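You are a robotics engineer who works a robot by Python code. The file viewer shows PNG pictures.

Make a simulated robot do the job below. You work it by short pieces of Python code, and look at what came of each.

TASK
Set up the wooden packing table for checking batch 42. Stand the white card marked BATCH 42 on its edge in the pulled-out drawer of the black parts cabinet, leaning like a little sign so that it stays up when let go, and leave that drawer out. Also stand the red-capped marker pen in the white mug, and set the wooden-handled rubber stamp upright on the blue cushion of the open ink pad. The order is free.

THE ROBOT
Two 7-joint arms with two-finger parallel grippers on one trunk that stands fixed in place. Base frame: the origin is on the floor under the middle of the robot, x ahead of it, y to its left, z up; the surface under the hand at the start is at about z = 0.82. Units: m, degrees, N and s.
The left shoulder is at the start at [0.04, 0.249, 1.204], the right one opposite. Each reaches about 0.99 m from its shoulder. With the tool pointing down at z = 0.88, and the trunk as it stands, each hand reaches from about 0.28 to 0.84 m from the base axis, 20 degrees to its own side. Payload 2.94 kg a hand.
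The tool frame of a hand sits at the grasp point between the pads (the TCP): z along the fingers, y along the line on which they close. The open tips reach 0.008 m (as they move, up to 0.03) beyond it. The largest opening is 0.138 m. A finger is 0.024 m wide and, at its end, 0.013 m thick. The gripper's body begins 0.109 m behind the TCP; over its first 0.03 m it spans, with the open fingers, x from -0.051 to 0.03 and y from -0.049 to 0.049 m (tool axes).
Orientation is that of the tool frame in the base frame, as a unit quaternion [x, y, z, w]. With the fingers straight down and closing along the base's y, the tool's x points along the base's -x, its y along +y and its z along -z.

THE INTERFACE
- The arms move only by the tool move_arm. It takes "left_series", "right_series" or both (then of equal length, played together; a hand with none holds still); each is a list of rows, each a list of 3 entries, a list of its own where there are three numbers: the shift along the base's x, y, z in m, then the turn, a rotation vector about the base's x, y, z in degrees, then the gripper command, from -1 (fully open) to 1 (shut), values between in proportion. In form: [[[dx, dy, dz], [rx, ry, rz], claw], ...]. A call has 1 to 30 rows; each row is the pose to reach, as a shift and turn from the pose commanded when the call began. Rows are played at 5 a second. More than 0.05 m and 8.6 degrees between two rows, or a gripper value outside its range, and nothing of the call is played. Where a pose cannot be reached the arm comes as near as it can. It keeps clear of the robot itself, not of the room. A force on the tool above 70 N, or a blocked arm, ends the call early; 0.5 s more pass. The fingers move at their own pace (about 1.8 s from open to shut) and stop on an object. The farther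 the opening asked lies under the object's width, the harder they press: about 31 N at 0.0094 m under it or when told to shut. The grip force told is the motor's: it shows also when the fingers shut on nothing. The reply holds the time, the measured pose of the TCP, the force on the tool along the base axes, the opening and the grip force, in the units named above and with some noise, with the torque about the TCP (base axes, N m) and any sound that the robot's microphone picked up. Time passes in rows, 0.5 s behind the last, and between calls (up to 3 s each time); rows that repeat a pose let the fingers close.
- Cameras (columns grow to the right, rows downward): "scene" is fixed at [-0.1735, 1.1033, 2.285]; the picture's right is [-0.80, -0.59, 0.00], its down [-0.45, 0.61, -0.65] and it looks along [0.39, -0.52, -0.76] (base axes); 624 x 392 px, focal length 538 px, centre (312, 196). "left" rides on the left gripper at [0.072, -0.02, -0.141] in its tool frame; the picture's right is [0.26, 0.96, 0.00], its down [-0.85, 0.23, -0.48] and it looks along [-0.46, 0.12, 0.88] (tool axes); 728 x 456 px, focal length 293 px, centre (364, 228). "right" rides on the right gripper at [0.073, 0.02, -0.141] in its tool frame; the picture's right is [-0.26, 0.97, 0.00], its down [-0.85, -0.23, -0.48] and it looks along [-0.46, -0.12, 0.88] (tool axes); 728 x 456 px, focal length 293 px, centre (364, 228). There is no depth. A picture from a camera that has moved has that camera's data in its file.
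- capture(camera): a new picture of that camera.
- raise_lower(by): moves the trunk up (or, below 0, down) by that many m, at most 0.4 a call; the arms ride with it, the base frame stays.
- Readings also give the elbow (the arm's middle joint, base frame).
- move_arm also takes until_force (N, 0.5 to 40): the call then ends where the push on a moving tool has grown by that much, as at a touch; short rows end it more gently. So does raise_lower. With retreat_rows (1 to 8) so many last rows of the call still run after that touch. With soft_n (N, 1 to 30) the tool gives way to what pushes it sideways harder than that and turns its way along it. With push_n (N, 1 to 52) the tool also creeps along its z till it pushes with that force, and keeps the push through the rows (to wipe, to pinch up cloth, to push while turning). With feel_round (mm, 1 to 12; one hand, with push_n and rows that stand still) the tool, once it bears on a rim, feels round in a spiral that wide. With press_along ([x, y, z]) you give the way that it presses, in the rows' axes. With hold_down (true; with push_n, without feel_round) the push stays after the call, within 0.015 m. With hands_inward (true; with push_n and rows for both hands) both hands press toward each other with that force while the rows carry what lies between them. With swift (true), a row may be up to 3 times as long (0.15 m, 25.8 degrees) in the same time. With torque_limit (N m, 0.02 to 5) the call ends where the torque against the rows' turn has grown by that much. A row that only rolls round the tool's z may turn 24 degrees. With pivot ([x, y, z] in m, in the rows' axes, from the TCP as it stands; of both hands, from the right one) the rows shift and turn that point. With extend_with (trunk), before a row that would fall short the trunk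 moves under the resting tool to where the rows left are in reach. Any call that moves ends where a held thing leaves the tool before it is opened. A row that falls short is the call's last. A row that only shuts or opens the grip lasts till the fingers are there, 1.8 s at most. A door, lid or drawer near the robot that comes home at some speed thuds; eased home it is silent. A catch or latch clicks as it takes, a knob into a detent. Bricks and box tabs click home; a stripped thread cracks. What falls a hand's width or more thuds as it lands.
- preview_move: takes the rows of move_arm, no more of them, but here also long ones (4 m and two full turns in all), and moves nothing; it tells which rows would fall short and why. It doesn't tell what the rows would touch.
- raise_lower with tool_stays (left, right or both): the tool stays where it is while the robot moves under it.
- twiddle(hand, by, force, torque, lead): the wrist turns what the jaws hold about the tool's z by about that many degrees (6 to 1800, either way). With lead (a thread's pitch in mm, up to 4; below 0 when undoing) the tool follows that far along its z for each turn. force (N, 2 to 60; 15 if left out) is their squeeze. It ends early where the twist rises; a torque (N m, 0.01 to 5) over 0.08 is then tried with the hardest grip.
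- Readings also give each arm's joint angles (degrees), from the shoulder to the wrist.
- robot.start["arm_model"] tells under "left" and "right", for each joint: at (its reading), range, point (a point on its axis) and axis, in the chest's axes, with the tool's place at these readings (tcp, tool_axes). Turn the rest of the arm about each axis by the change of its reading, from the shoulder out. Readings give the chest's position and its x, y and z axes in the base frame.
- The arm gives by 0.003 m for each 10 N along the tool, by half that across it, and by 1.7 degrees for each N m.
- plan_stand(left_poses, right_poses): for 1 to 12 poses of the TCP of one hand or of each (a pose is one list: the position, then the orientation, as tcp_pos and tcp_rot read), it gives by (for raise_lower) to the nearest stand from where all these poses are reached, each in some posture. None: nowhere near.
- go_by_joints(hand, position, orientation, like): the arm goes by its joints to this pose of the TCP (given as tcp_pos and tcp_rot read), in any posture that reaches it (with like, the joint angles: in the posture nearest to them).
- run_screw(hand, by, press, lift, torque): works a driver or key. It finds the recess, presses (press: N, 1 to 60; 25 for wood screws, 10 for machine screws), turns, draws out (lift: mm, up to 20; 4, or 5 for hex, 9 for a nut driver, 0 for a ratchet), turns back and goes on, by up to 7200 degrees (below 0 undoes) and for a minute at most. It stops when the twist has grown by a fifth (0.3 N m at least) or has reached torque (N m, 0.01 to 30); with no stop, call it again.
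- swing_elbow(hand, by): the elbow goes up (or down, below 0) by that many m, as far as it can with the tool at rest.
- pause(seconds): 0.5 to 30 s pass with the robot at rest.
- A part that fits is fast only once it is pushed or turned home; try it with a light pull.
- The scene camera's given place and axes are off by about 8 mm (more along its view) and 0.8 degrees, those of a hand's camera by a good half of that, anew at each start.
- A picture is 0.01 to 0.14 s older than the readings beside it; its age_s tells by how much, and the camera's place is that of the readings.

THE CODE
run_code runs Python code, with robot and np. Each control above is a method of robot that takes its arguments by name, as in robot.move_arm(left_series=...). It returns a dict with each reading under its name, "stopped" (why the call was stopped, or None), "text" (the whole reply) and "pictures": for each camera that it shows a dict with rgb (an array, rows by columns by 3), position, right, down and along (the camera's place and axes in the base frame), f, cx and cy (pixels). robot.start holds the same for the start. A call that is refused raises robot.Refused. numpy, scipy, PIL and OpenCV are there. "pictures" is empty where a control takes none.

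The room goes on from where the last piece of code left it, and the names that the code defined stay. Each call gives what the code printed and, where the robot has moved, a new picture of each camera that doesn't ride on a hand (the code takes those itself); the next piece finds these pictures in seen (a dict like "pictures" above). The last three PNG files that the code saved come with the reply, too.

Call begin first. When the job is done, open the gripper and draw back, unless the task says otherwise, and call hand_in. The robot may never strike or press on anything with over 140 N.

Request:
begin()

```text
The code runs in /workdir/runs/start0.
time: 0.0
left_tcp_pos: [0.4752, 0.5309, 1.2346]
left_tcp_rot: [0.0, 1.0, 0.001, 0.0]
left_wrist_force: [-0.9, 0.0, -1.1]
left_wrist_torque: [-0.01, 0.01, 0.0]
left_grip_width: 0.1378
left_grasp_force: 0.0
left_joint angles: [-13.4, 129.8, 29.2, 90.5, 128.7, -95.6, 14.9]
left_elbow: [0.1199, 0.5322, 1.4397]
right_tcp_pos: [0.5078, 0.0434, 1.1485]
right_tcp_rot: [-0.001, 1.0, 0.0, -0.001]
right_wrist_force: [0.1, -0.4, -0.4]
right_wrist_torque: [-0.01, -0.02, 0.04]
right_grip_width: 0.138
right_grasp_force: 0.1
right_joint angles: [102.0, 32.4, -61.6, 79.6, -80.5, 105.2, -109.0]
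right_elbow: [0.4321, -0.2817, 1.3081]
trunk travel left (down, up): [-0.375, 0.359]
chest position: [0.0257, 0.0008, 1.2042]
chest axes: [[0.9975, 0.0, -0.0702], [0.0, 1.0, -0.0004], [0.0702, 0.0004, 0.9975]]
at 0 s; pictures: scene
```

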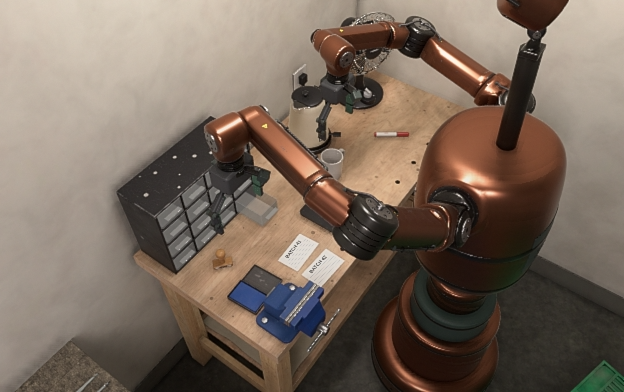

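```python
from PIL import Image
import cv2, json
print(robot.start.keys())
def save(p,name,scale=1,crop=None):
    a=p['rgb'] if isinstance(p,dict) else p
    im=Image.fromarray(np.asarray(a).astype(np.uint8))
    if crop: im=im.crop(crop)
    if scale!=1: im=im.resize((int(im.width*scale),int(im.height*scale)),Image.LANCZOS)
    im.save(name)
def cap(c):
    r=robot.capture(camera=c); 
    return r['pictures'][c]
S0=cap('scene');L0=cap('left');R0=cap('right')
save(S0,'s.png',2.5);save(L0,'l.png',2);save(R0,'r.png',2)
for p in (S0,L0,R0): print({k:v for k,v in p.items() if k!='rgb'})
print(robot.start['arm_model'])
```

```text
dict_keys(['stopped', 'text', 'time', 'left_tcp_pos', 'left_tcp_rot', 'left_wrist_force', 'left_wrist_torque', 'left_grip_width', 'left_grasp_force', 'left_joint angles', 'left_elbow', 'right_tcp_pos', 'right_tcp_rot', 'right_wrist_force', 'right_wrist_torque', 'right_grip_width', 'right_grasp_force', 'right_joint angles', 'right_elbow', 'trunk travel left (down, up)', 'chest position', 'chest axes', 'pictures', 'arm_model'])
{'position': array([-0.1735,  1.1033,  2.285 ]), 'right': array([-0.8049, -0.5934,  0.    ]), 'down': array([-0.4499,  0.6102, -0.6521]), 'along': array([ 0.387 , -0.5249, -0.7581]), 'f': 538.5, 'cx': 312.0, 'cy': 196.0, 'age_s': 0.097}
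{'position': array([0.4025, 0.51  , 1.3781]), 'right': array([-2.653e-01,  9.642e-01, -4.000e-04]), 'down': array([0.8478, 0.2335, 0.4762]), 'along': array([ 0.4592,  0.1259, -0.8793]), 'f': 292.6, 'cx': 364.0, 'cy': 228.0, 'age_s': 0.046}
{'position': array([0.436 , 0.0625, 1.29  ]), 'right': array([ 2.615e-01,  9.652e-01, -4.000e-04]), 'down': array([ 0.8495, -0.2299,  0.475 ]), 'along': array([ 0.4584, -0.1246, -0.88  ]), 'f': 292.6, 'cx': 364.0, 'cy': 228.0, 'age_s': 0.031}
{'left': {'at': [-13.44, 129.76, 29.21, 90.49, 128.71, -95.57, 14.89], 'range': [[-66.0, 170.0], [-23.0, 147.0], [-147.0, 147.0], [2.0, 144.0], [-164.0, 164.0], [-115.0, 115.0], [-172.0, 172.0]], 'point': [[0.0196, 0.1745, 0.0001], [0.0145, 0.2482, 0.0007], [0.0245, 0.3349, 0.0715], [0.078, 0.5293, 0.2419], [0.1865, 0.5254, 0.2801], [0.4271, 0.5287, 0.32], [0.431, 0.5288, 0.2651]], 'axis': [[0.0001, -0.9552, -0.2959], [0.9727, 0.0688, -0.2217], [-0.089, -0.7716, -0.6298], [0.2877, 0.5855, -0.7579], [-0.9528, 0.2552, -0.1645], [-0.2557, -0.9666, -0.0186], [-0.0705, -0.0005, 0.9975]], 'slides': [False, False, False, False, False, False, False], 'tcp': [0.4453, 0.5289, 0.0636], 'tool_axes': [[-0.9975, -0.0006, -0.0705], [-0.0006, 1.0, 0.0005], [0.0705, 0.0005, -0.9975]]}, 'right': {'at': [102.0, 32.39, -61.63, 79.57, -80.53, 105.19, -109.04], 'range': [[-66.0, 170.0], [-23.0, 147.0], [-147.0, 147.0], [2.0, 144.0], [-164.0, 164.0], [-115.0, 115.0], [-172.0, 172.0]], 'point': [[0.0196, -0.1754, 0.0], [0.0409, -0.2416, 0.0252], [0.147, -0.263, 0.0555], [0.3983, -0.2827, 0.1337], [0.4597, -0.1933, 0.1722], [0.4674, 0.0424, 0.2347], [0.4712, 0.0425, 0.1798]], 'axis': [[-0.0001, -0.9555, 0.2951], [0.2083, -0.2887, -0.9345], [0.9438, -0.1913, 0.2695], [-0.3052, -0.1918, 0.9328], [0.2956, 0.9121, 0.2843], [-0.9431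, 0.326, -0.0652], [0.0694, 0.0011, -0.9976]], 'slides': [False, False, False, False, False, False, False], 'tcp': [0.4852, 0.0427, -0.0217], 'tool_axes': [[-0.9976, -0.0002, -0.0694], [-0.0003, 1.0, 0.0011], [0.0694, 0.0011, -0.9976]]}}
at 0 s; pictures: s.png, l.png, r.png
```

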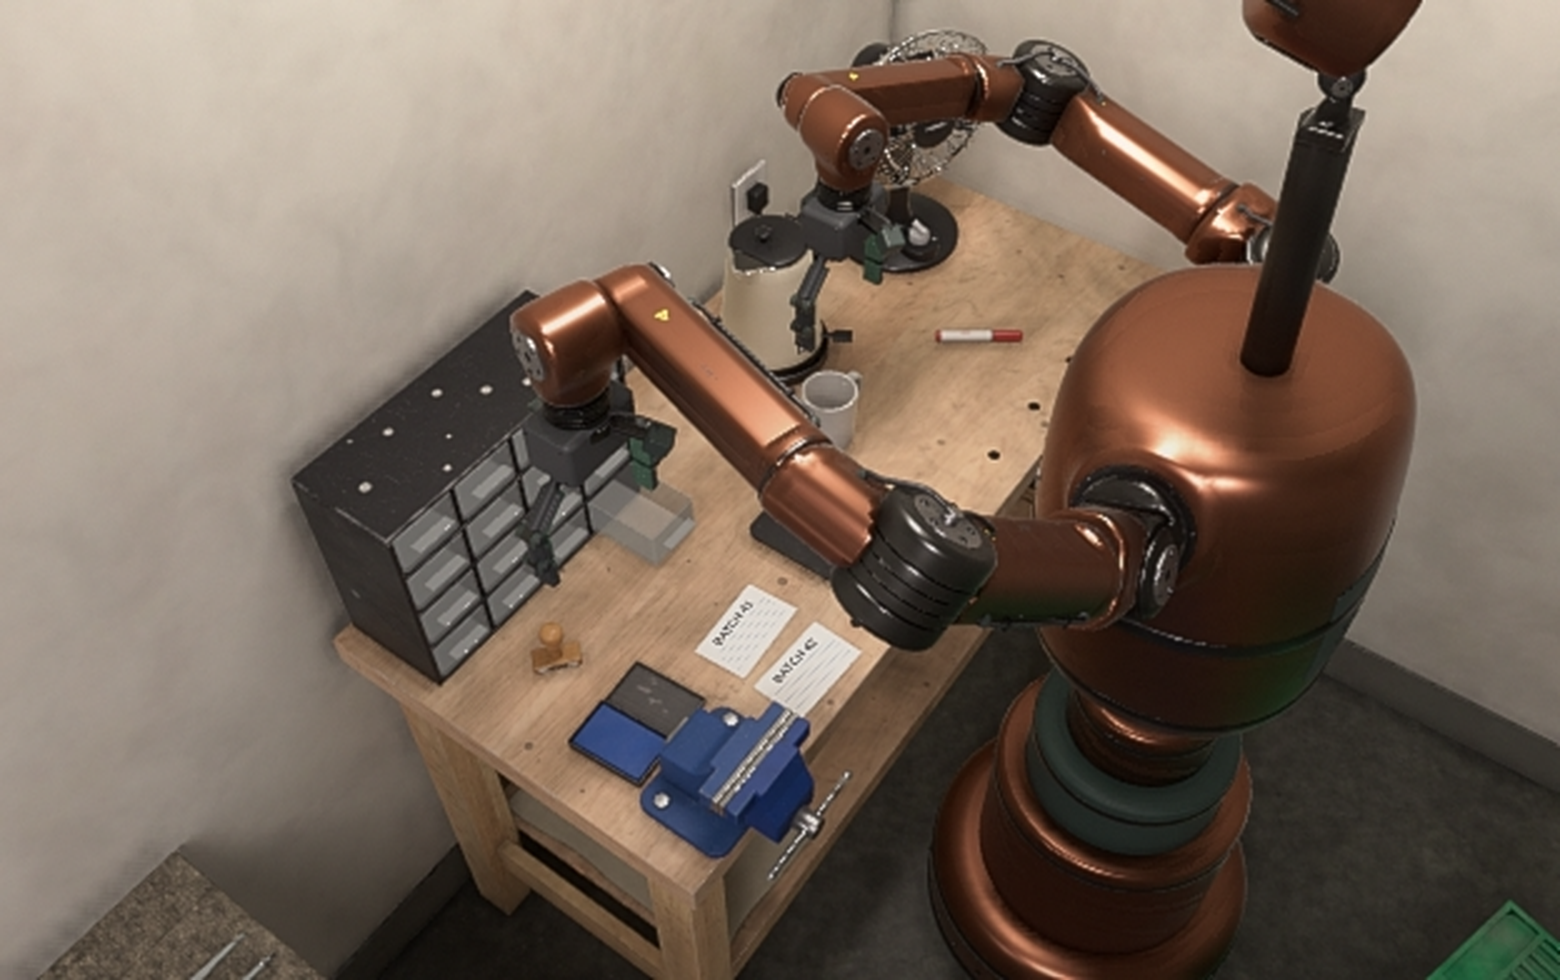

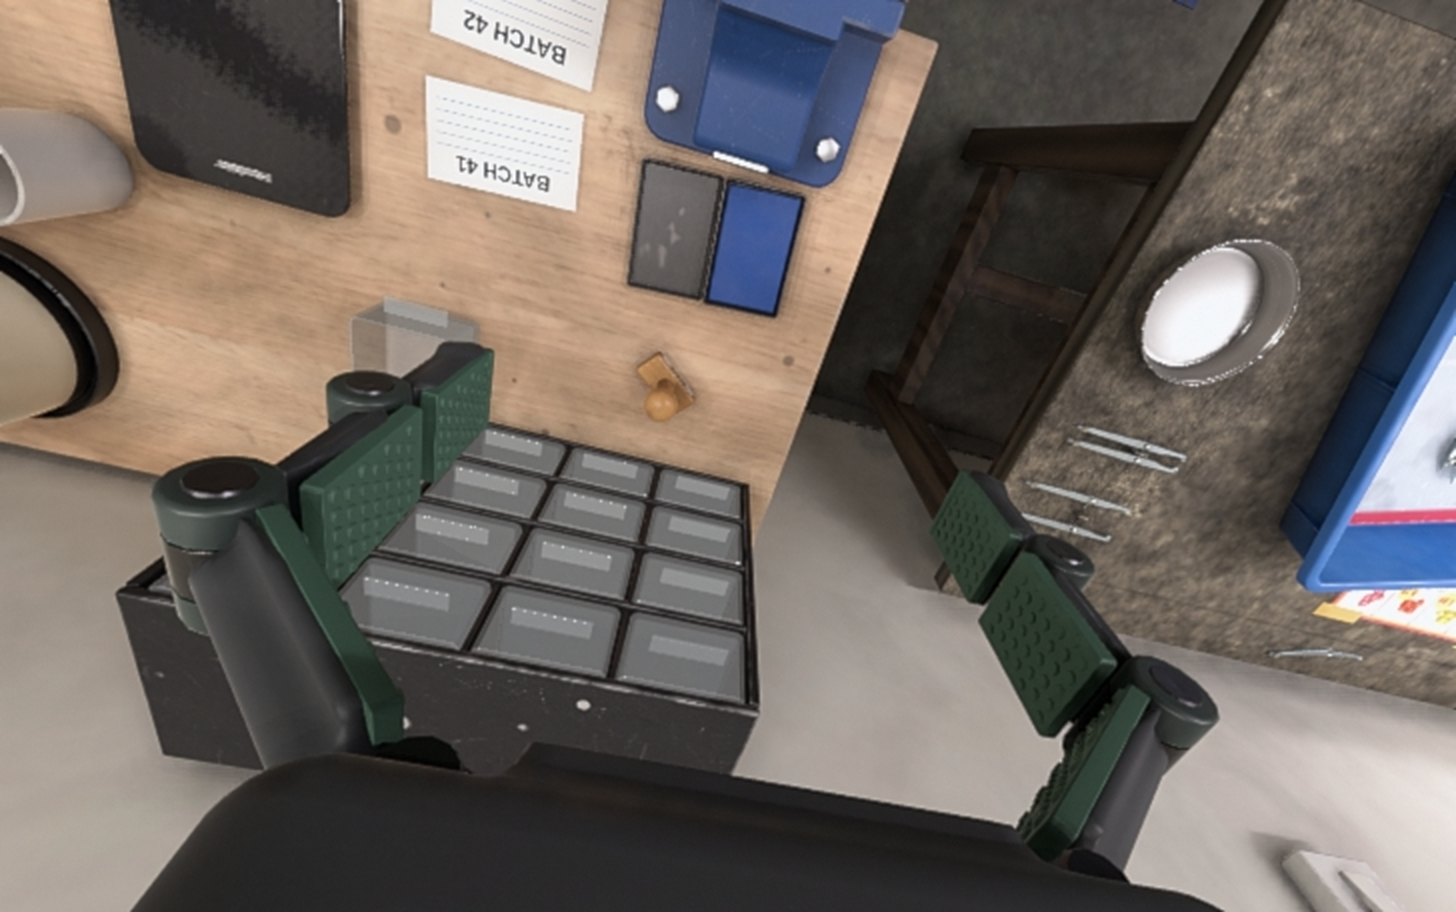

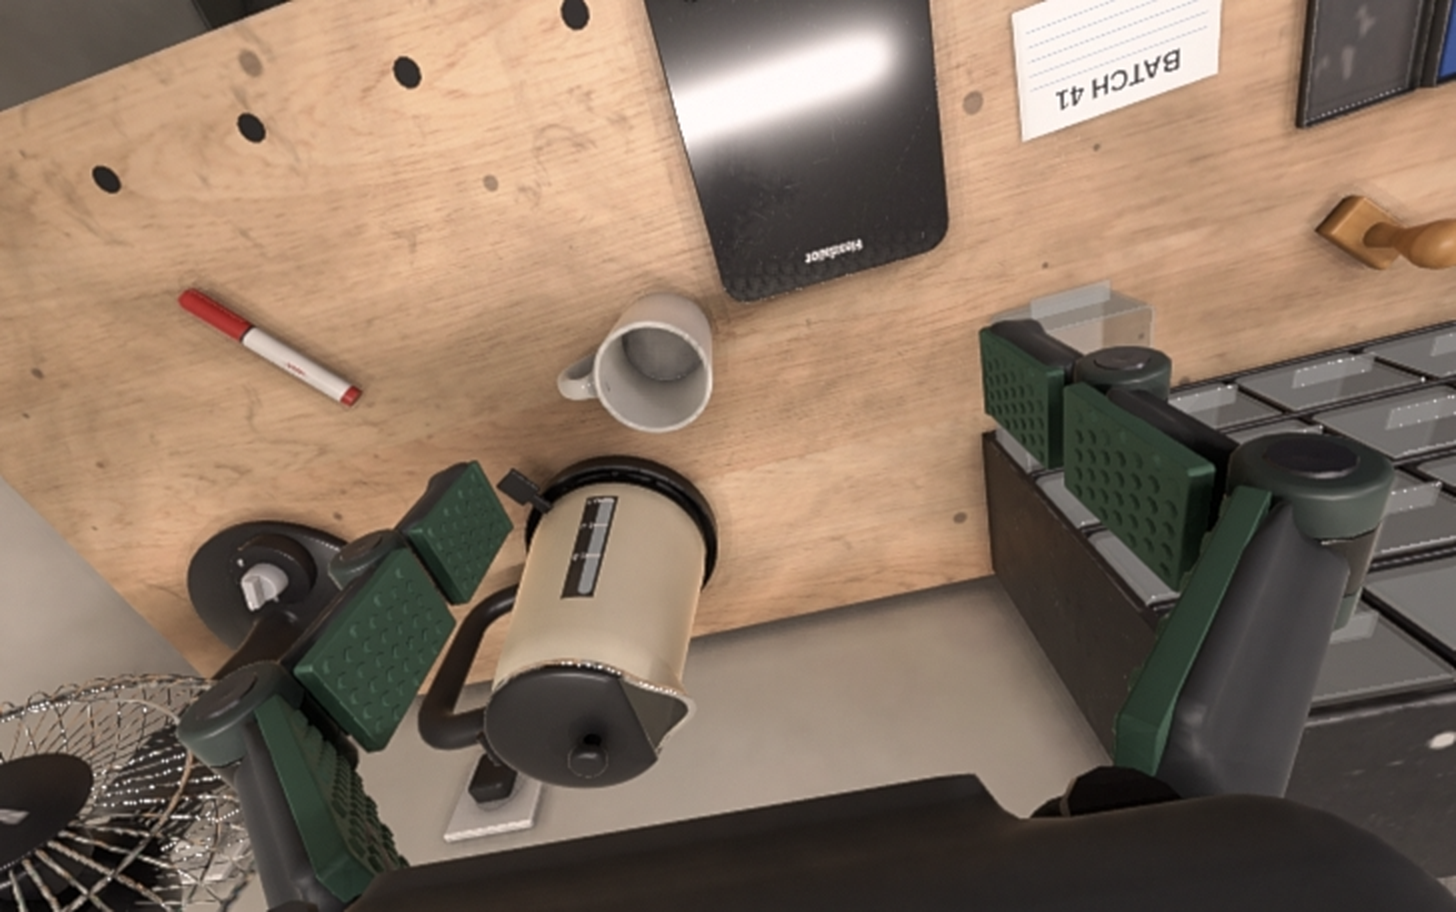

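```python
from scipy.spatial.transform import Rotation as Rot
np.set_printoptions(precision=4,suppress=True)
def ray(p,u,v):
    d=np.array(p['along'])+np.array(p['right'])*(u-p['cx'])/p['f']+np.array(p['down'])*(v-p['cy'])/p['f']
    return np.array(p['position']),d/np.linalg.norm(d)
def bp(p,u,v,z=0.82,s=1):
    o,d=ray(p,u/s,v/s); return o+d*(z-o[2])/d[2]
def proj(p,X):
    d=np.array(X)-np.array(p['position']); zc=d@p['along']
    return np.array([p['cx']+p['f']*(d@p['right'])/zc,p['cy']+p['f']*(d@p['down'])/zc])
def tri(*obs):
    A=np.zeros((3,3));b=np.zeros(3);rs=[]
    for p,u,v in obs:
        o,d=ray(p,u,v);M=np.eye(3)-np.outer(d,d);A+=M;b+=M@o;rs.append((o,M))
    X=np.linalg.solve(A,b)
    return X,[round(float(np.linalg.norm(M@(X-o))),4) for o,M in rs]
print('c41 L',[bp(L0,*q,s=2) for q in [(426,75),(584,113),(576,211),(427,177)]])
print('c41 R',[bp(R0,*q,s=2) for q in [(1012,13),(1219,73),(1023,141)]])
print('c41 S',[bp(S0,*q,s=2.5) for q in [(750,585),(797,609),(743,678),(696,651)]])
print('c42 L',[bp(L0,*q,s=2) for q in [(431,31),(590,90)]])
print('c42 S',[bp(S0,*q,s=2.5) for q in [(817,622),(860,652),(800,716),(755,686)]])
print('tri',tri((L0,426/2,75/2),(R0,1012/2,13/2)),tri((L0,576/2,211/2),(R0,1219/2,73/2)),tri((L0,427/2,177/2),(R0,1023/2,141/2)))
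print('edge S',[bp(S0,*q,s=2.5) for q in [(694,893),(333,640),(1040,460),(900,625),(950,180)]])
print('edge R',[bp(R0,*q,s=2) for q in [(0,112),(290,0),(700,635),(990,575)]])
print('edge L',[bp(L0,*q,s=2) for q in [(938,43),(760,525)]])
print('pen R',[bp(R0,*q,z=0.828,s=2) for q in [(185,296),(356,400)]])
print('pen S',[bp(S0,*q,z=0.828,s=2.5) for q in [(1022,336),(936,336)]])
print('mug',tri((R0,654/2,375/2),(S0,829/2.5,390/2.5)))
print('stamp knob',tri((L0,660/2,402/2),(S0,551/2.5,634/2.5),(R0,1440/2,243/2)))
print('pad',[bp(L0,*q,z=0.83,s=2) for q in [(728,181),(803,197),(776,315),(708,299)]])
print('cab',[bp(L0,*q,s=2) for q in [(748,484),(490,425)]],bp(R0,985,432,s=2), tri((L0,758/2,708/2),(S0,388/2.5,540/2.5)))
```

```text
c41 L [array([0.4232, 0.2642, 0.82  ]), array([0.4158, 0.3904, 0.82  ]), array([0.4921, 0.395 , 0.82  ]), array([0.4991, 0.2671, 0.82  ])]
c41 R [array([0.4141, 0.2588, 0.82  ]), array([0.4841, 0.3922, 0.82  ]), array([0.491 , 0.2635, 0.82  ])]
c41 S [array([0.5064, 0.2495, 0.82  ]), array([0.4318, 0.244 , 0.82  ]), array([0.4239, 0.3729, 0.82  ]), array([0.4983, 0.3763, 0.82  ])]
c42 L [array([0.3925, 0.2671, 0.82  ]), array([0.3985, 0.3926, 0.82  ])]
c42 S [array([0.3982, 0.2454, 0.82  ]), array([0.3256, 0.2509, 0.82  ]), array([0.3323, 0.375 , 0.82  ]), array([0.4043, 0.3733, 0.82  ])]
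tri (array([0.4186, 0.2614, 0.8148]), [0.0048, 0.0048]) (array([0.4884, 0.3944, 0.8179]), [0.0041, 0.0041]) (array([0.4956, 0.2655, 0.8164]), [0.0041, 0.0041])
edge S [array([0.2933, 0.6356, 0.82  ]), array([0.8918, 0.645 , 0.82  ]), array([ 0.3025, -0.1835,  0.82  ]), array([0.3071, 0.1843, 0.82  ]), array([ 0.7638, -0.6808,  0.82  ])]
edge R [array([ 0.2874, -0.4203,  0.82  ]), array([ 0.2859, -0.1887,  0.82  ]), array([ 0.8875, -0.0917,  0.82  ]), array([0.8848, 0.2189, 0.82  ])]
edge L [array([0.2949, 0.651 , 0.82  ]), array([0.7718, 0.6498, 0.82  ])]
pen R [array([ 0.4284, -0.3756,  0.828 ]), array([ 0.5413, -0.2951,  0.828 ])]
pen S [array([ 0.4527, -0.3918,  0.828 ]), array([ 0.5623, -0.311 ,  0.828 ])]
mug (array([ 0.5551, -0.0129,  0.9481]), [0.0079, 0.0079])
stamp knob (array([0.6218, 0.5019, 0.8872]), [0.004, 0.0074, 0.0069])
pad [array([0.4327, 0.518 , 0.83  ]), array([0.4276, 0.5835, 0.83  ]), array([0.5311, 0.592 , 0.83  ]), array([0.5336, 0.5265, 0.83  ])]
cab [array([0.7222, 0.6208, 0.82  ]), array([0.7248, 0.3381, 0.82  ])] [0.7173 0.2238 0.82  ] (array([0.7215, 0.6156, 1.1191]), [0.0052, 0.0052])
at 0 s; pictures: none, as the robot has not moved
```

```python
ST={'last':robot.start}
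GR={'left':-1.0,'right':-1.0}
def pose(h,r=None):
    r=r or ST['last']; return np.array(r[h+'_tcp_pos']),Rot.from_quat(r[h+'_tcp_rot'])
def cap(c):
    r=robot.capture(camera=c); p=r['pictures'][c]
    if 'left_tcp_pos' in r: ST['last']=r
    if c!='scene':
        p['tcp']=pose(c)
    return p
def show(r,hs=('left','right')):
    for h in hs:
        print(h,'pos',np.array(r[h+'_tcp_pos']),'rot',np.array(r[h+'_tcp_rot']),'F',r[h+'_wrist_force'],'T',r[h+'_wrist_torque'],'w',r[h+'_grip_width'],'gf',r[h+'_grasp_force'],'\n   q',r[h+'_joint angles'],'elb',r[h+'_elbow'])
    if r.get('stopped'): print('STOPPED',r['stopped'])
    for l in r['text'].split('\n'):
        if not any(l.startswith(k) for k in ('left_','right_','time','trunk travel','chest')): print('  >',l)
def mkrows(h,pos=None,rot=None,grip=None,step=0.03,rstep=6,n=None,hold=0):
    p0,R0_=pose(h)
    dp=np.zeros(3) if pos is None else np.array(pos)-p0
    rv=np.zeros(3) if rot is None else (rot*R0_.inv()).as_rotvec(degrees=True)
    g=GR[h] if grip is None else grip
    if n is None: n=int(max(1,np.ceil(np.linalg.norm(dp)/step),np.ceil(np.linalg.norm(rv)/rstep)))
    rows=[[list(map(float,dp*(i+1)/n)),list(map(float,rv*(i+1)/n)),float(g)] for i in range(n)]
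    return rows+[rows[-1]]*hold
def send(h,rows,quiet=False,**kw):
    r=robot.move_arm(**{h+'_series':rows},**kw); ST['last']=r; GR[h]=rows[-1][2]
    if not quiet: show(r,(h,))
    return r
def goto(h,pos=None,rot=None,grip=None,step=0.03,rstep=6,n=None,hold=0,quiet=False,**kw):
    rows=mkrows(h,pos,rot,grip,step,rstep,n,hold)
    assert len(rows)<=30,len(rows)
    return send(h,rows,quiet,**kw)
def rel(h,dp=(0,0,0),rv=(0,0,0),grip=None,step=0.03,rstep=6,n=None,hold=0,quiet=False,**kw):
    dp=np.array(dp,float);rv=np.array(rv,float);g=GR[h] if grip is None else grip
    if n is None: n=int(max(1,np.ceil(np.linalg.norm(dp)/step),np.ceil(np.linalg.norm(rv)/rstep)))
    rows=[[list(map(float,dp*(i+1)/n)),list(map(float,rv*(i+1)/n)),float(g)] for i in range(n)]
    return send(h,rows+[rows[-1]]*hold,quiet,**kw)
def prev(h,pos=None,rot=None,**kw):
    r=robot.preview_move(**{h+'_series':mkrows(h,pos,rot,**kw)}); print(r['text']); return r
DOWN=Rot.from_quat([0,1,0,0])
def yaw(a): return Rot.from_euler('z',a,degrees=True)*DOWN
def gw(w): return float(np.clip(1-2*w/0.138,-1,1))
L0['tcp']=pose('left');R0['tcp']=pose('right')
prev('right',[0.46,-0.28,1.10],DOWN)
r=goto('right',[0.46,-0.28,1.10],DOWN,hold=2)
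R1=cap('right');save(R1,'r.png',2)
```

```text
every row is in reach
right pos [ 0.4635 -0.2787  1.1001] rot [-0.002  1.     0.001 -0.001] F [-0.3, 0.2, 0.3] T [-0.01, -0.01, -0.02] w 0.138 gf 0.1 
   q [84.8, 82.2, -61.7, 109.0, -74.7, 97.8, -132.3] elb [0.2591, -0.5556, 1.3012]
  > right joints allow a turn about the tool's z of: [310.0, -40.0]
at 3 s; pictures: scene, r.png
```

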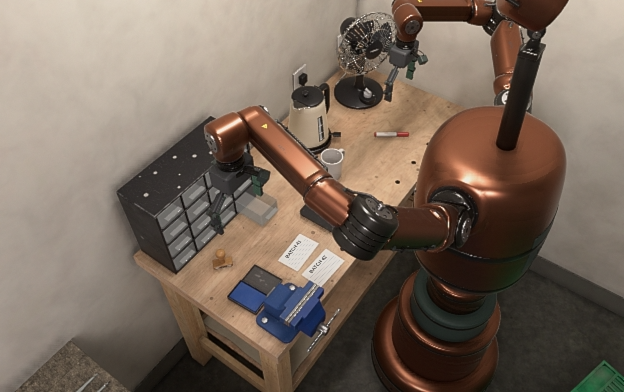

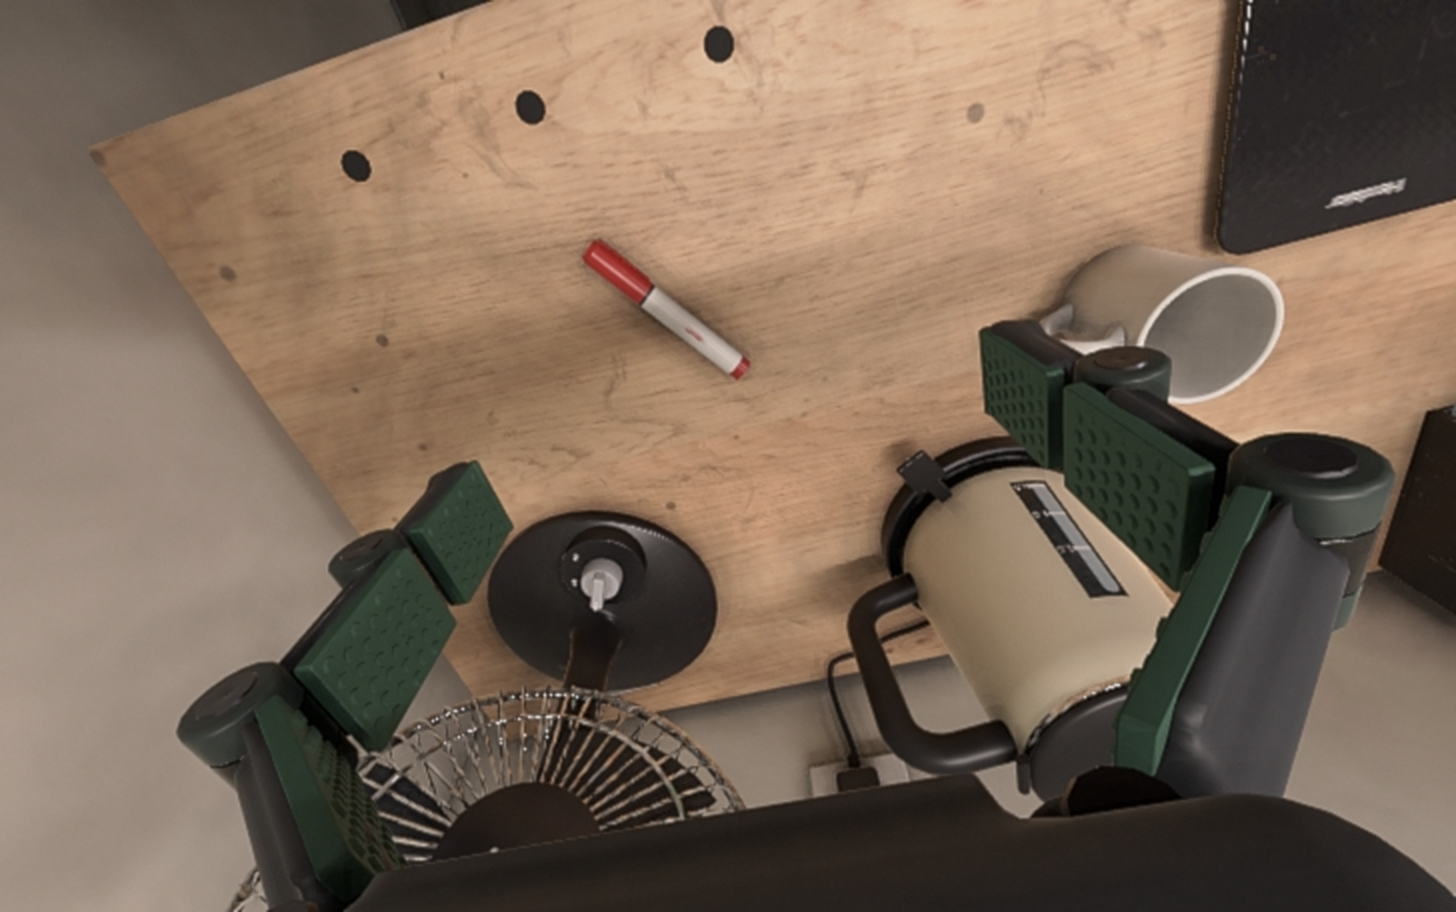

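```python
print('wall',bp(S0,1340,675,z=0,s=2.5),bp(S0,1555,808,z=0,s=2.5))
prev('left',[0.47,0.33,1.12],DOWN)
r=goto('left',[0.47,0.33,1.12],DOWN,hold=2)
L1=cap('left');save(L1,'l.png',2)
```

```text
wall [-0.1995 -0.7509  0.    ] [-0.631  -0.7063  0.    ]
every row is in reach
left pos [0.4674 0.3268 1.1222] rot [0.    1.    0.001 0.   ] F [-0.2, 0.9, -0.3] T [0.01, -0.03, -0.01] w 0.1378 gf 0.0 
   q [-24.9, 137.2, 41.9, 118.1, 129.6, -73.6, 43.8] elb [0.1602, 0.4958, 1.4617]
  > left joints allow a turn about the tool's z of: [220.0, -130.0]
at 5 s; pictures: scene, l.png
```

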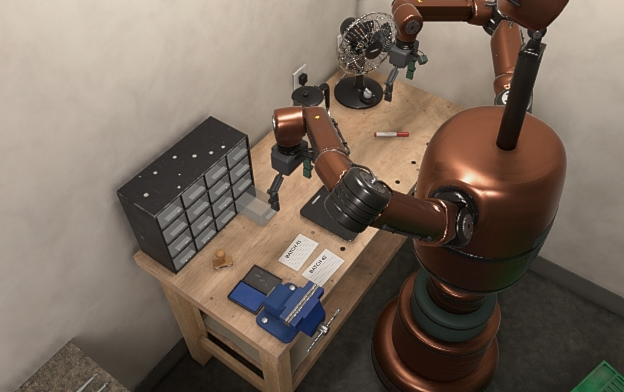

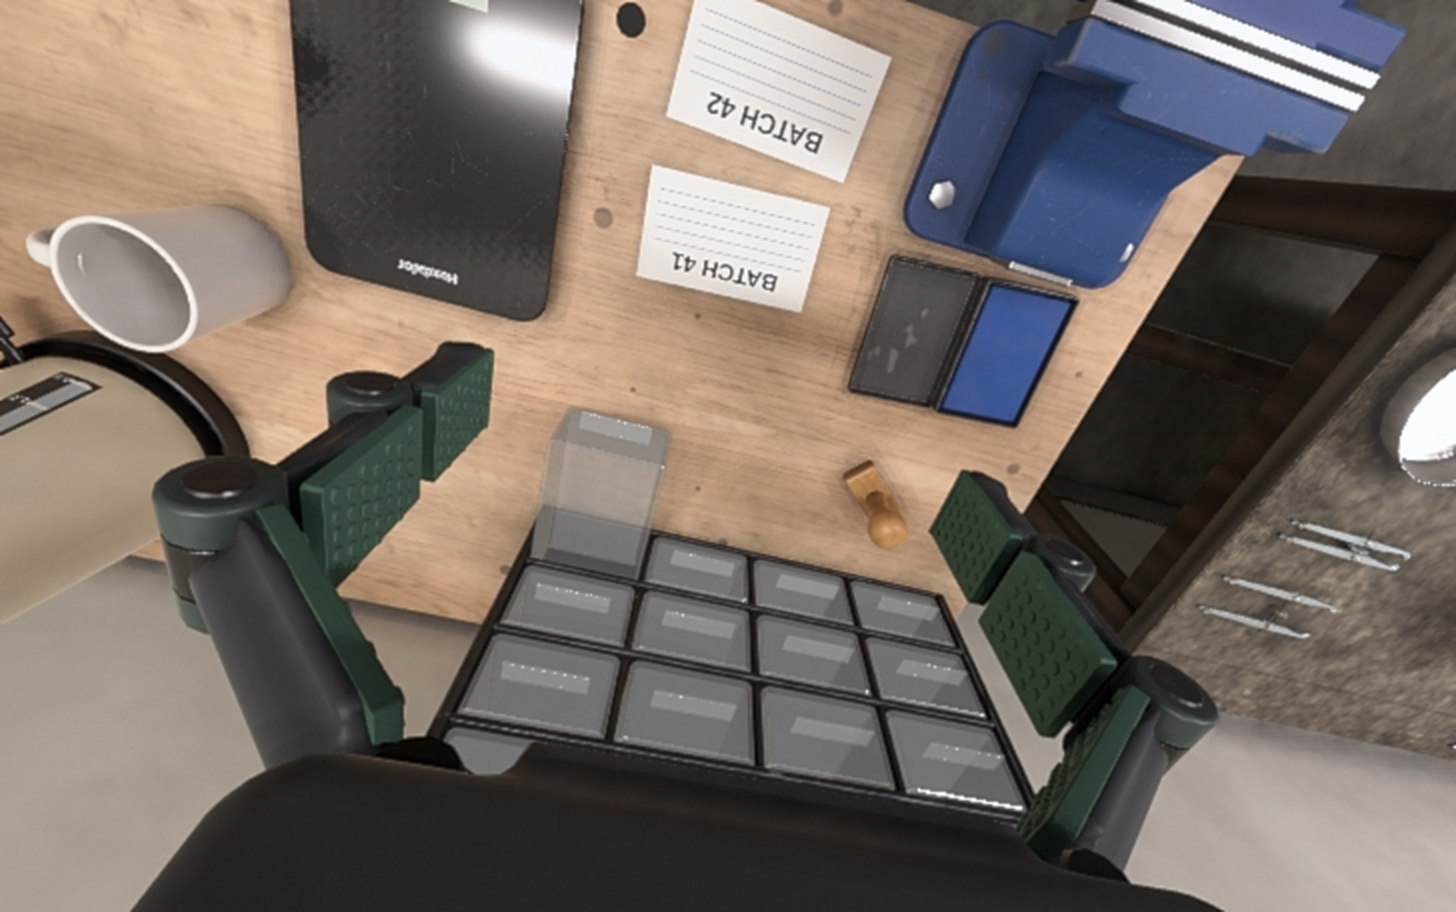

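```python
print(L1['tcp'][0])
LV=[L0,L1]
for pos,a in [([0.42,0.30,1.04],0),([0.50,0.30,1.02],35),([0.52,0.36,1.04],-35)]:
    r=goto('left',pos,yaw(a),hold=3)
    p=cap('left');LV.append(p);print(p['tcp'][0])
for i in (2,3,4): save(LV[i],f'l{i}.png',2)
```

```text
[0.4674 0.3268 1.1222]
left pos [0.4182 0.3017 1.0389] rot [0.    1.    0.001 0.   ] F [0.1, 0.1, -1.5] T [0.0, -0.01, 0.0] w 0.1378 gf 0.0 
   q [-26.8, 136.5, 37.1, 133.8, 120.4, -60.6, 55.1] elb [0.1678, 0.5006, 1.449]
  > left joints allow a turn about the tool's z of: [230.0, -120.0]
[0.4182 0.3017 1.0389]
left pos [0.5032 0.3015 1.0183] rot [-0.302  0.953 -0.001  0.001] F [-0.1, -0.1, -1.5] T [0.04, 0.01, 0.01] w 0.1378 gf 0.0 
   q [-46.2, 143.1, 49.8, 117.4, 118.9, -61.3, 84.9] elb [0.2336, 0.478, 1.4278]
  > left joints allow a turn about the tool's z of: [260.0, -90.0]
[0.5032 0.3015 1.0183]
left pos [0.5198 0.3587 1.0424] rot [ 0.304  0.953 -0.003  0.   ] F [-0.2, 0.0, 0.0] T [-0.04, -0.02, 0.02] w 0.1378 gf 0.1 
   q [-51.0, 136.2, 56.3, 110.9, 117.5, -70.3, 6.8] elb [0.2125, 0.5126, 1.4029]
  > left joints allow a turn about the tool's z of: [180.0, -170.0]
[0.5198 0.3587 1.0424]
at 12 s; pictures: scene, l2.png, l3.png, l4.png
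```

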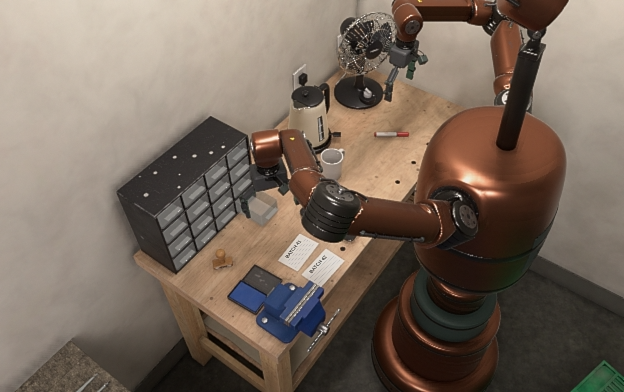

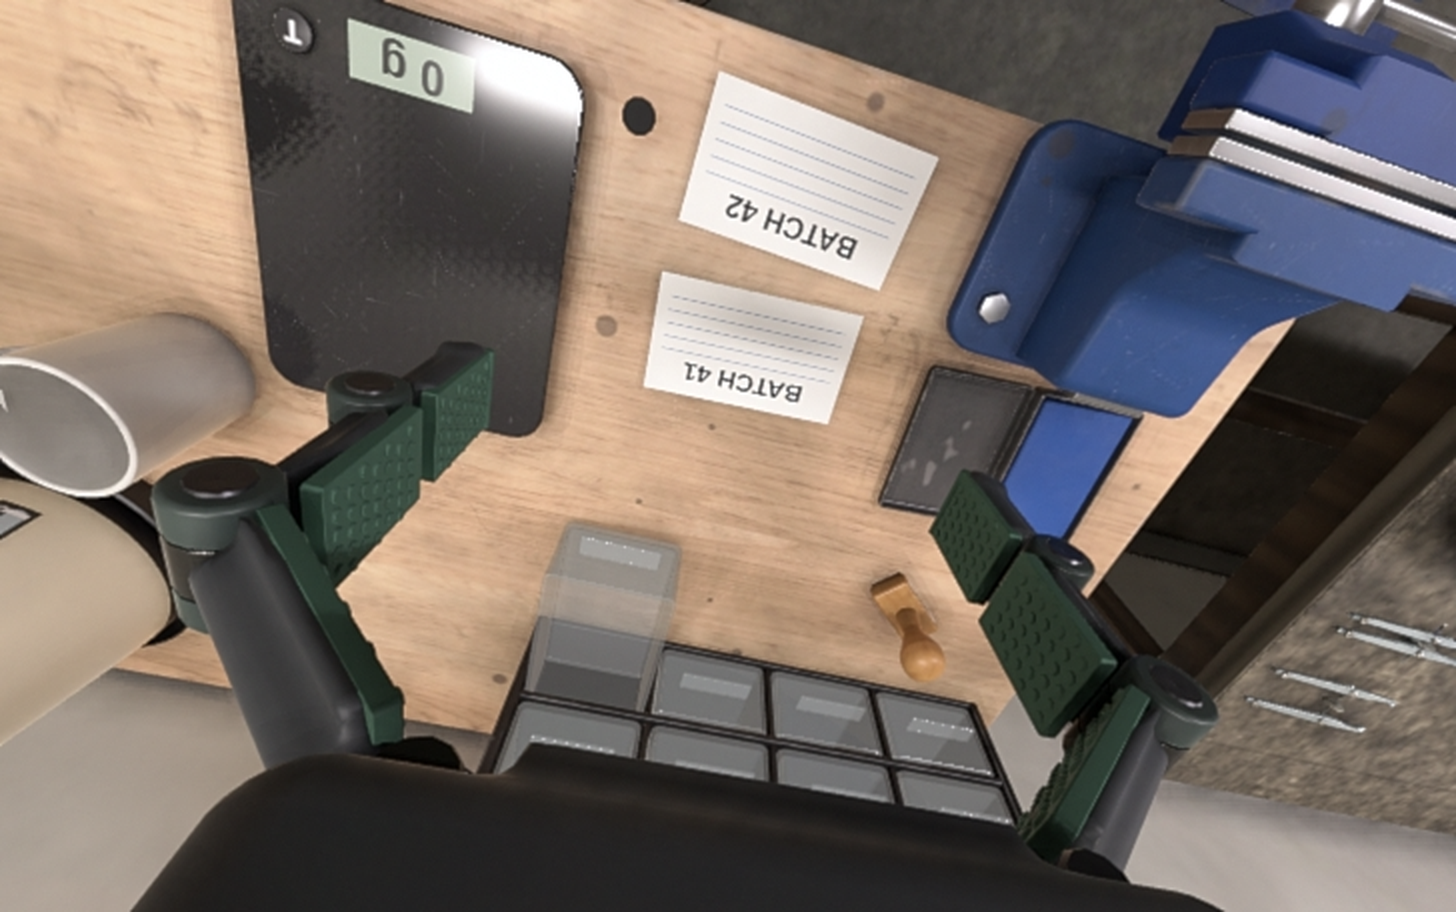

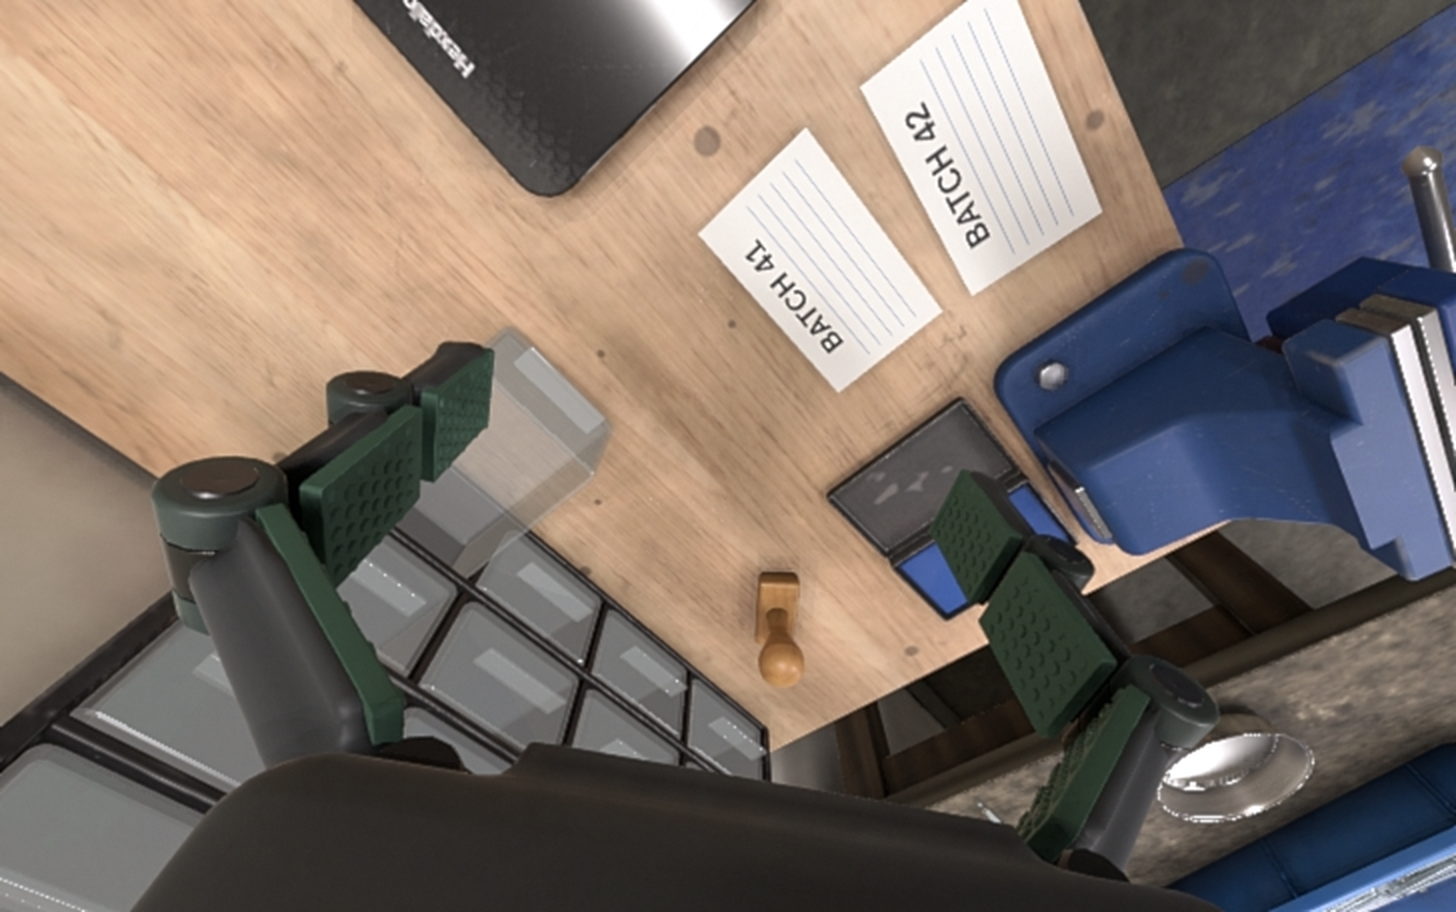

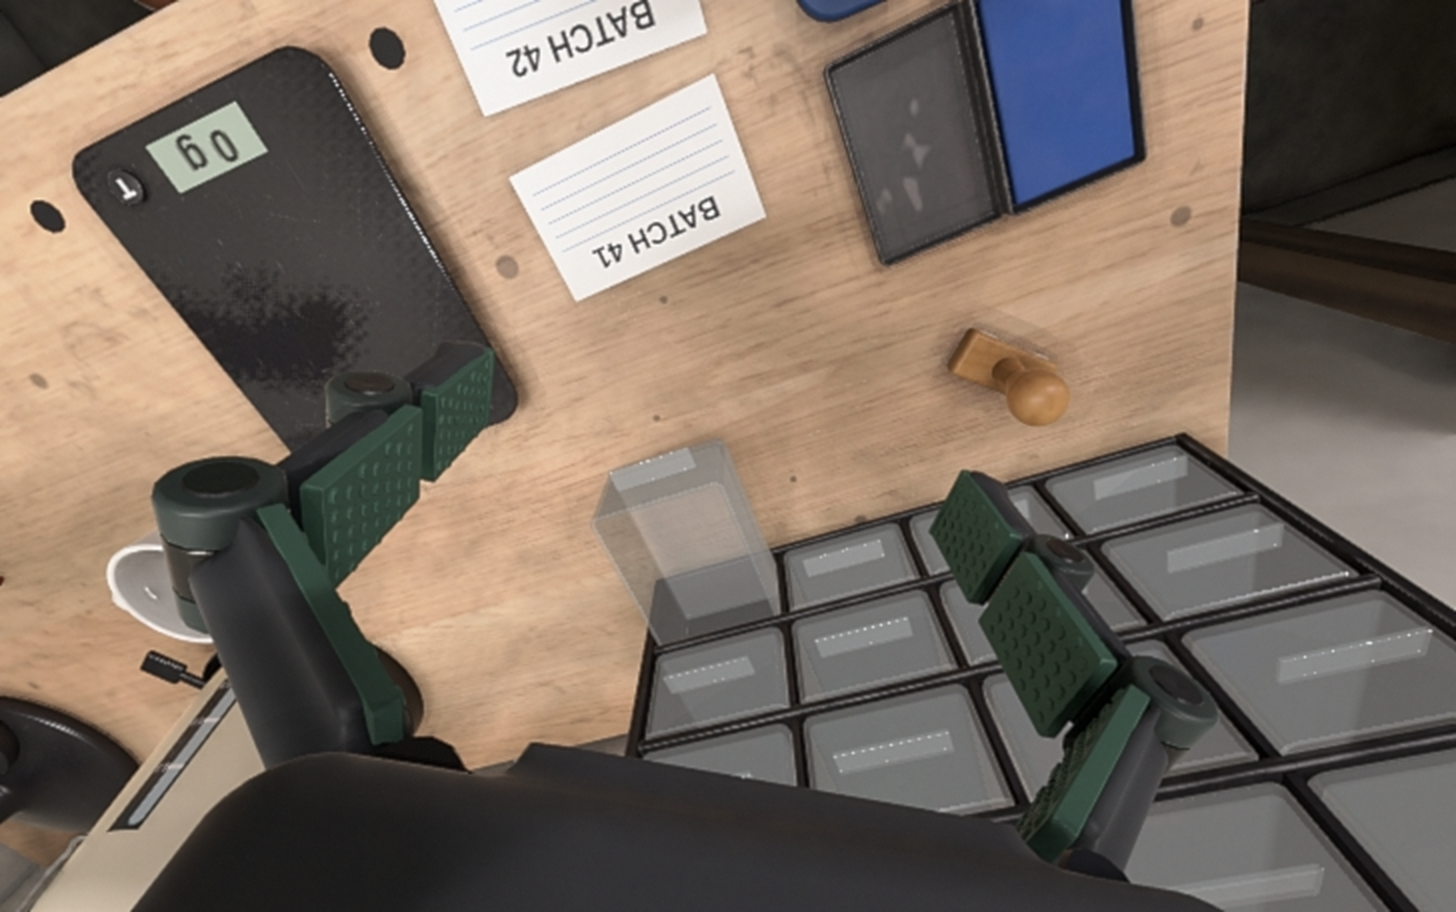

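```python
from scipy.optimize import least_squares
def ortho(p,x0,x1,y0,y1,z=0.82,res=0.001):
    # rows: x from far (top) to near; cols: y from left(+) to right(-)
    xs=np.arange(x1,x0,-res);ys=np.arange(y1,y0,-res)
    X,Y=np.meshgrid(xs,ys,indexing='ij')
    d=np.stack([X,Y,np.full_like(X,z)],-1)-p['position']
    zc=d@p['along'];u=p['cx']+p['f']*(d@p['right'])/zc;v=p['cy']+p['f']*(d@p['down'])/zc
    u[zc<0.01]=-10
    return cv2.remap(np.asarray(p['rgb']),(u-0.5).astype(np.float32),(v-0.5).astype(np.float32),cv2.INTER_CUBIC)
def matches(views,box,z=0.82,res=0.001,tol=0.018):
    x0,x1,y0,y1=box
    sift=cv2.SIFT_create(contrastThreshold=0.012)
    F=[]
    for p in views:
        o=cv2.cvtColor(ortho(p,*box,z=z,res=res),cv2.COLOR_RGB2GRAY)
        k,d=sift.detectAndCompute(o,None)
        P=np.array([[x1-q.pt[1]*res,y1-q.pt[0]*res,z] for q in k])
        F.append((P,d))
    M=[]
    for i in range(len(views)):
        for j in range(i+1,len(views)):
            Pi,di=F[i];Pj,dj=F[j]
            for a,b in cv2.BFMatcher().knnMatch(di,dj,k=2):
                if a.distance<0.75*b.distance and np.linalg.norm(Pi[a.queryIdx]-Pj[a.trainIdx])<tol:
                    M.append((i,j,proj(views[i],Pi[a.queryIdx]),proj(views[j],Pj[a.trainIdx])))
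    return M
def fix(p,c):
    q=dict(p);t,R=p['tcp'];Rm=R.as_matrix()
    dR=(R*Rot.from_rotvec(c[3:6])*R.inv()).as_matrix()
    q['position']=p['position']+Rm@c[:3]
    for k in('right','down','along'): q[k]=dR@p[k]
    if len(c)>7: q['f']=p['f']*(1+c[7])
    return q
def bpn(p,uv,z):
    d=p['along']+np.outer((uv[:,0]-p['cx'])/p['f'],p['right'])+np.outer((uv[:,1]-p['cy'])/p['f'],p['down'])
    return p['position']+d*((z-p['position'][2])/d[:,2])[:,None]
def calib(views,M,zs=0.005,freef=False):
    I=np.array([m[0] for m in M]);J=np.array([m[1] for m in M]);A=np.array([m[2] for m in M]);B=np.array([m[3] for m in M])
    def res(c,raw=False):
        V=[fix(p,c) for p in views];Pa=np.zeros((len(M),3));Pb=Pa.copy()
        for i,p in enumerate(V):
            Pa[I==i]=bpn(p,A[I==i],0.82+c[6]);Pb[J==i]=bpn(p,B[J==i],0.82+c[6])
        e=(Pa-Pb)[:,:2]
        if raw: return e
        return np.r_[e.ravel()/0.0007,c[:3]/0.004,c[3:6]/0.008,c[6]/zs]
    s=least_squares(res,np.zeros(8 if freef else 7),loss='cauchy',x_scale=0.001)
    e=np.linalg.norm(res(s.x,True),axis=1);e0=np.linalg.norm(res(s.x*0,True),axis=1)
    print('n',len(M),'med before',np.median(e0),'after',np.median(e),'c',s.x[:3],np.degrees(s.x[3:6]),s.x[6:])
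    return s.x
ML=matches(LV,(0.29,0.72,0.0,0.65))
cL=calib(LV,ML);calib(LV,ML,freef=True)
ims=[ortho(fix(p,cL),0.25,0.75,0.15,0.67,z=0.82+cL[6]) for p in LV[1:]]
save(np.vstack([np.hstack(ims[:2]),np.hstack(ims[2:])]),'o.png',1.3)
```

```text
n 2739 med before 0.0024645423653867748 after 0.0015243208985031111 c [0.0069 0.0058 0.2536] [ 0.6143 -0.7145  1.0223] [-0.2499]
n 2739 med before 0.0024645423653867748 after 0.0011297953534301674 c [0.0127 0.0098 0.3893] [ 1.1001 -0.9576  1.6445] [-0.3918  0.0266]
at 12 s; pictures: o.png
```

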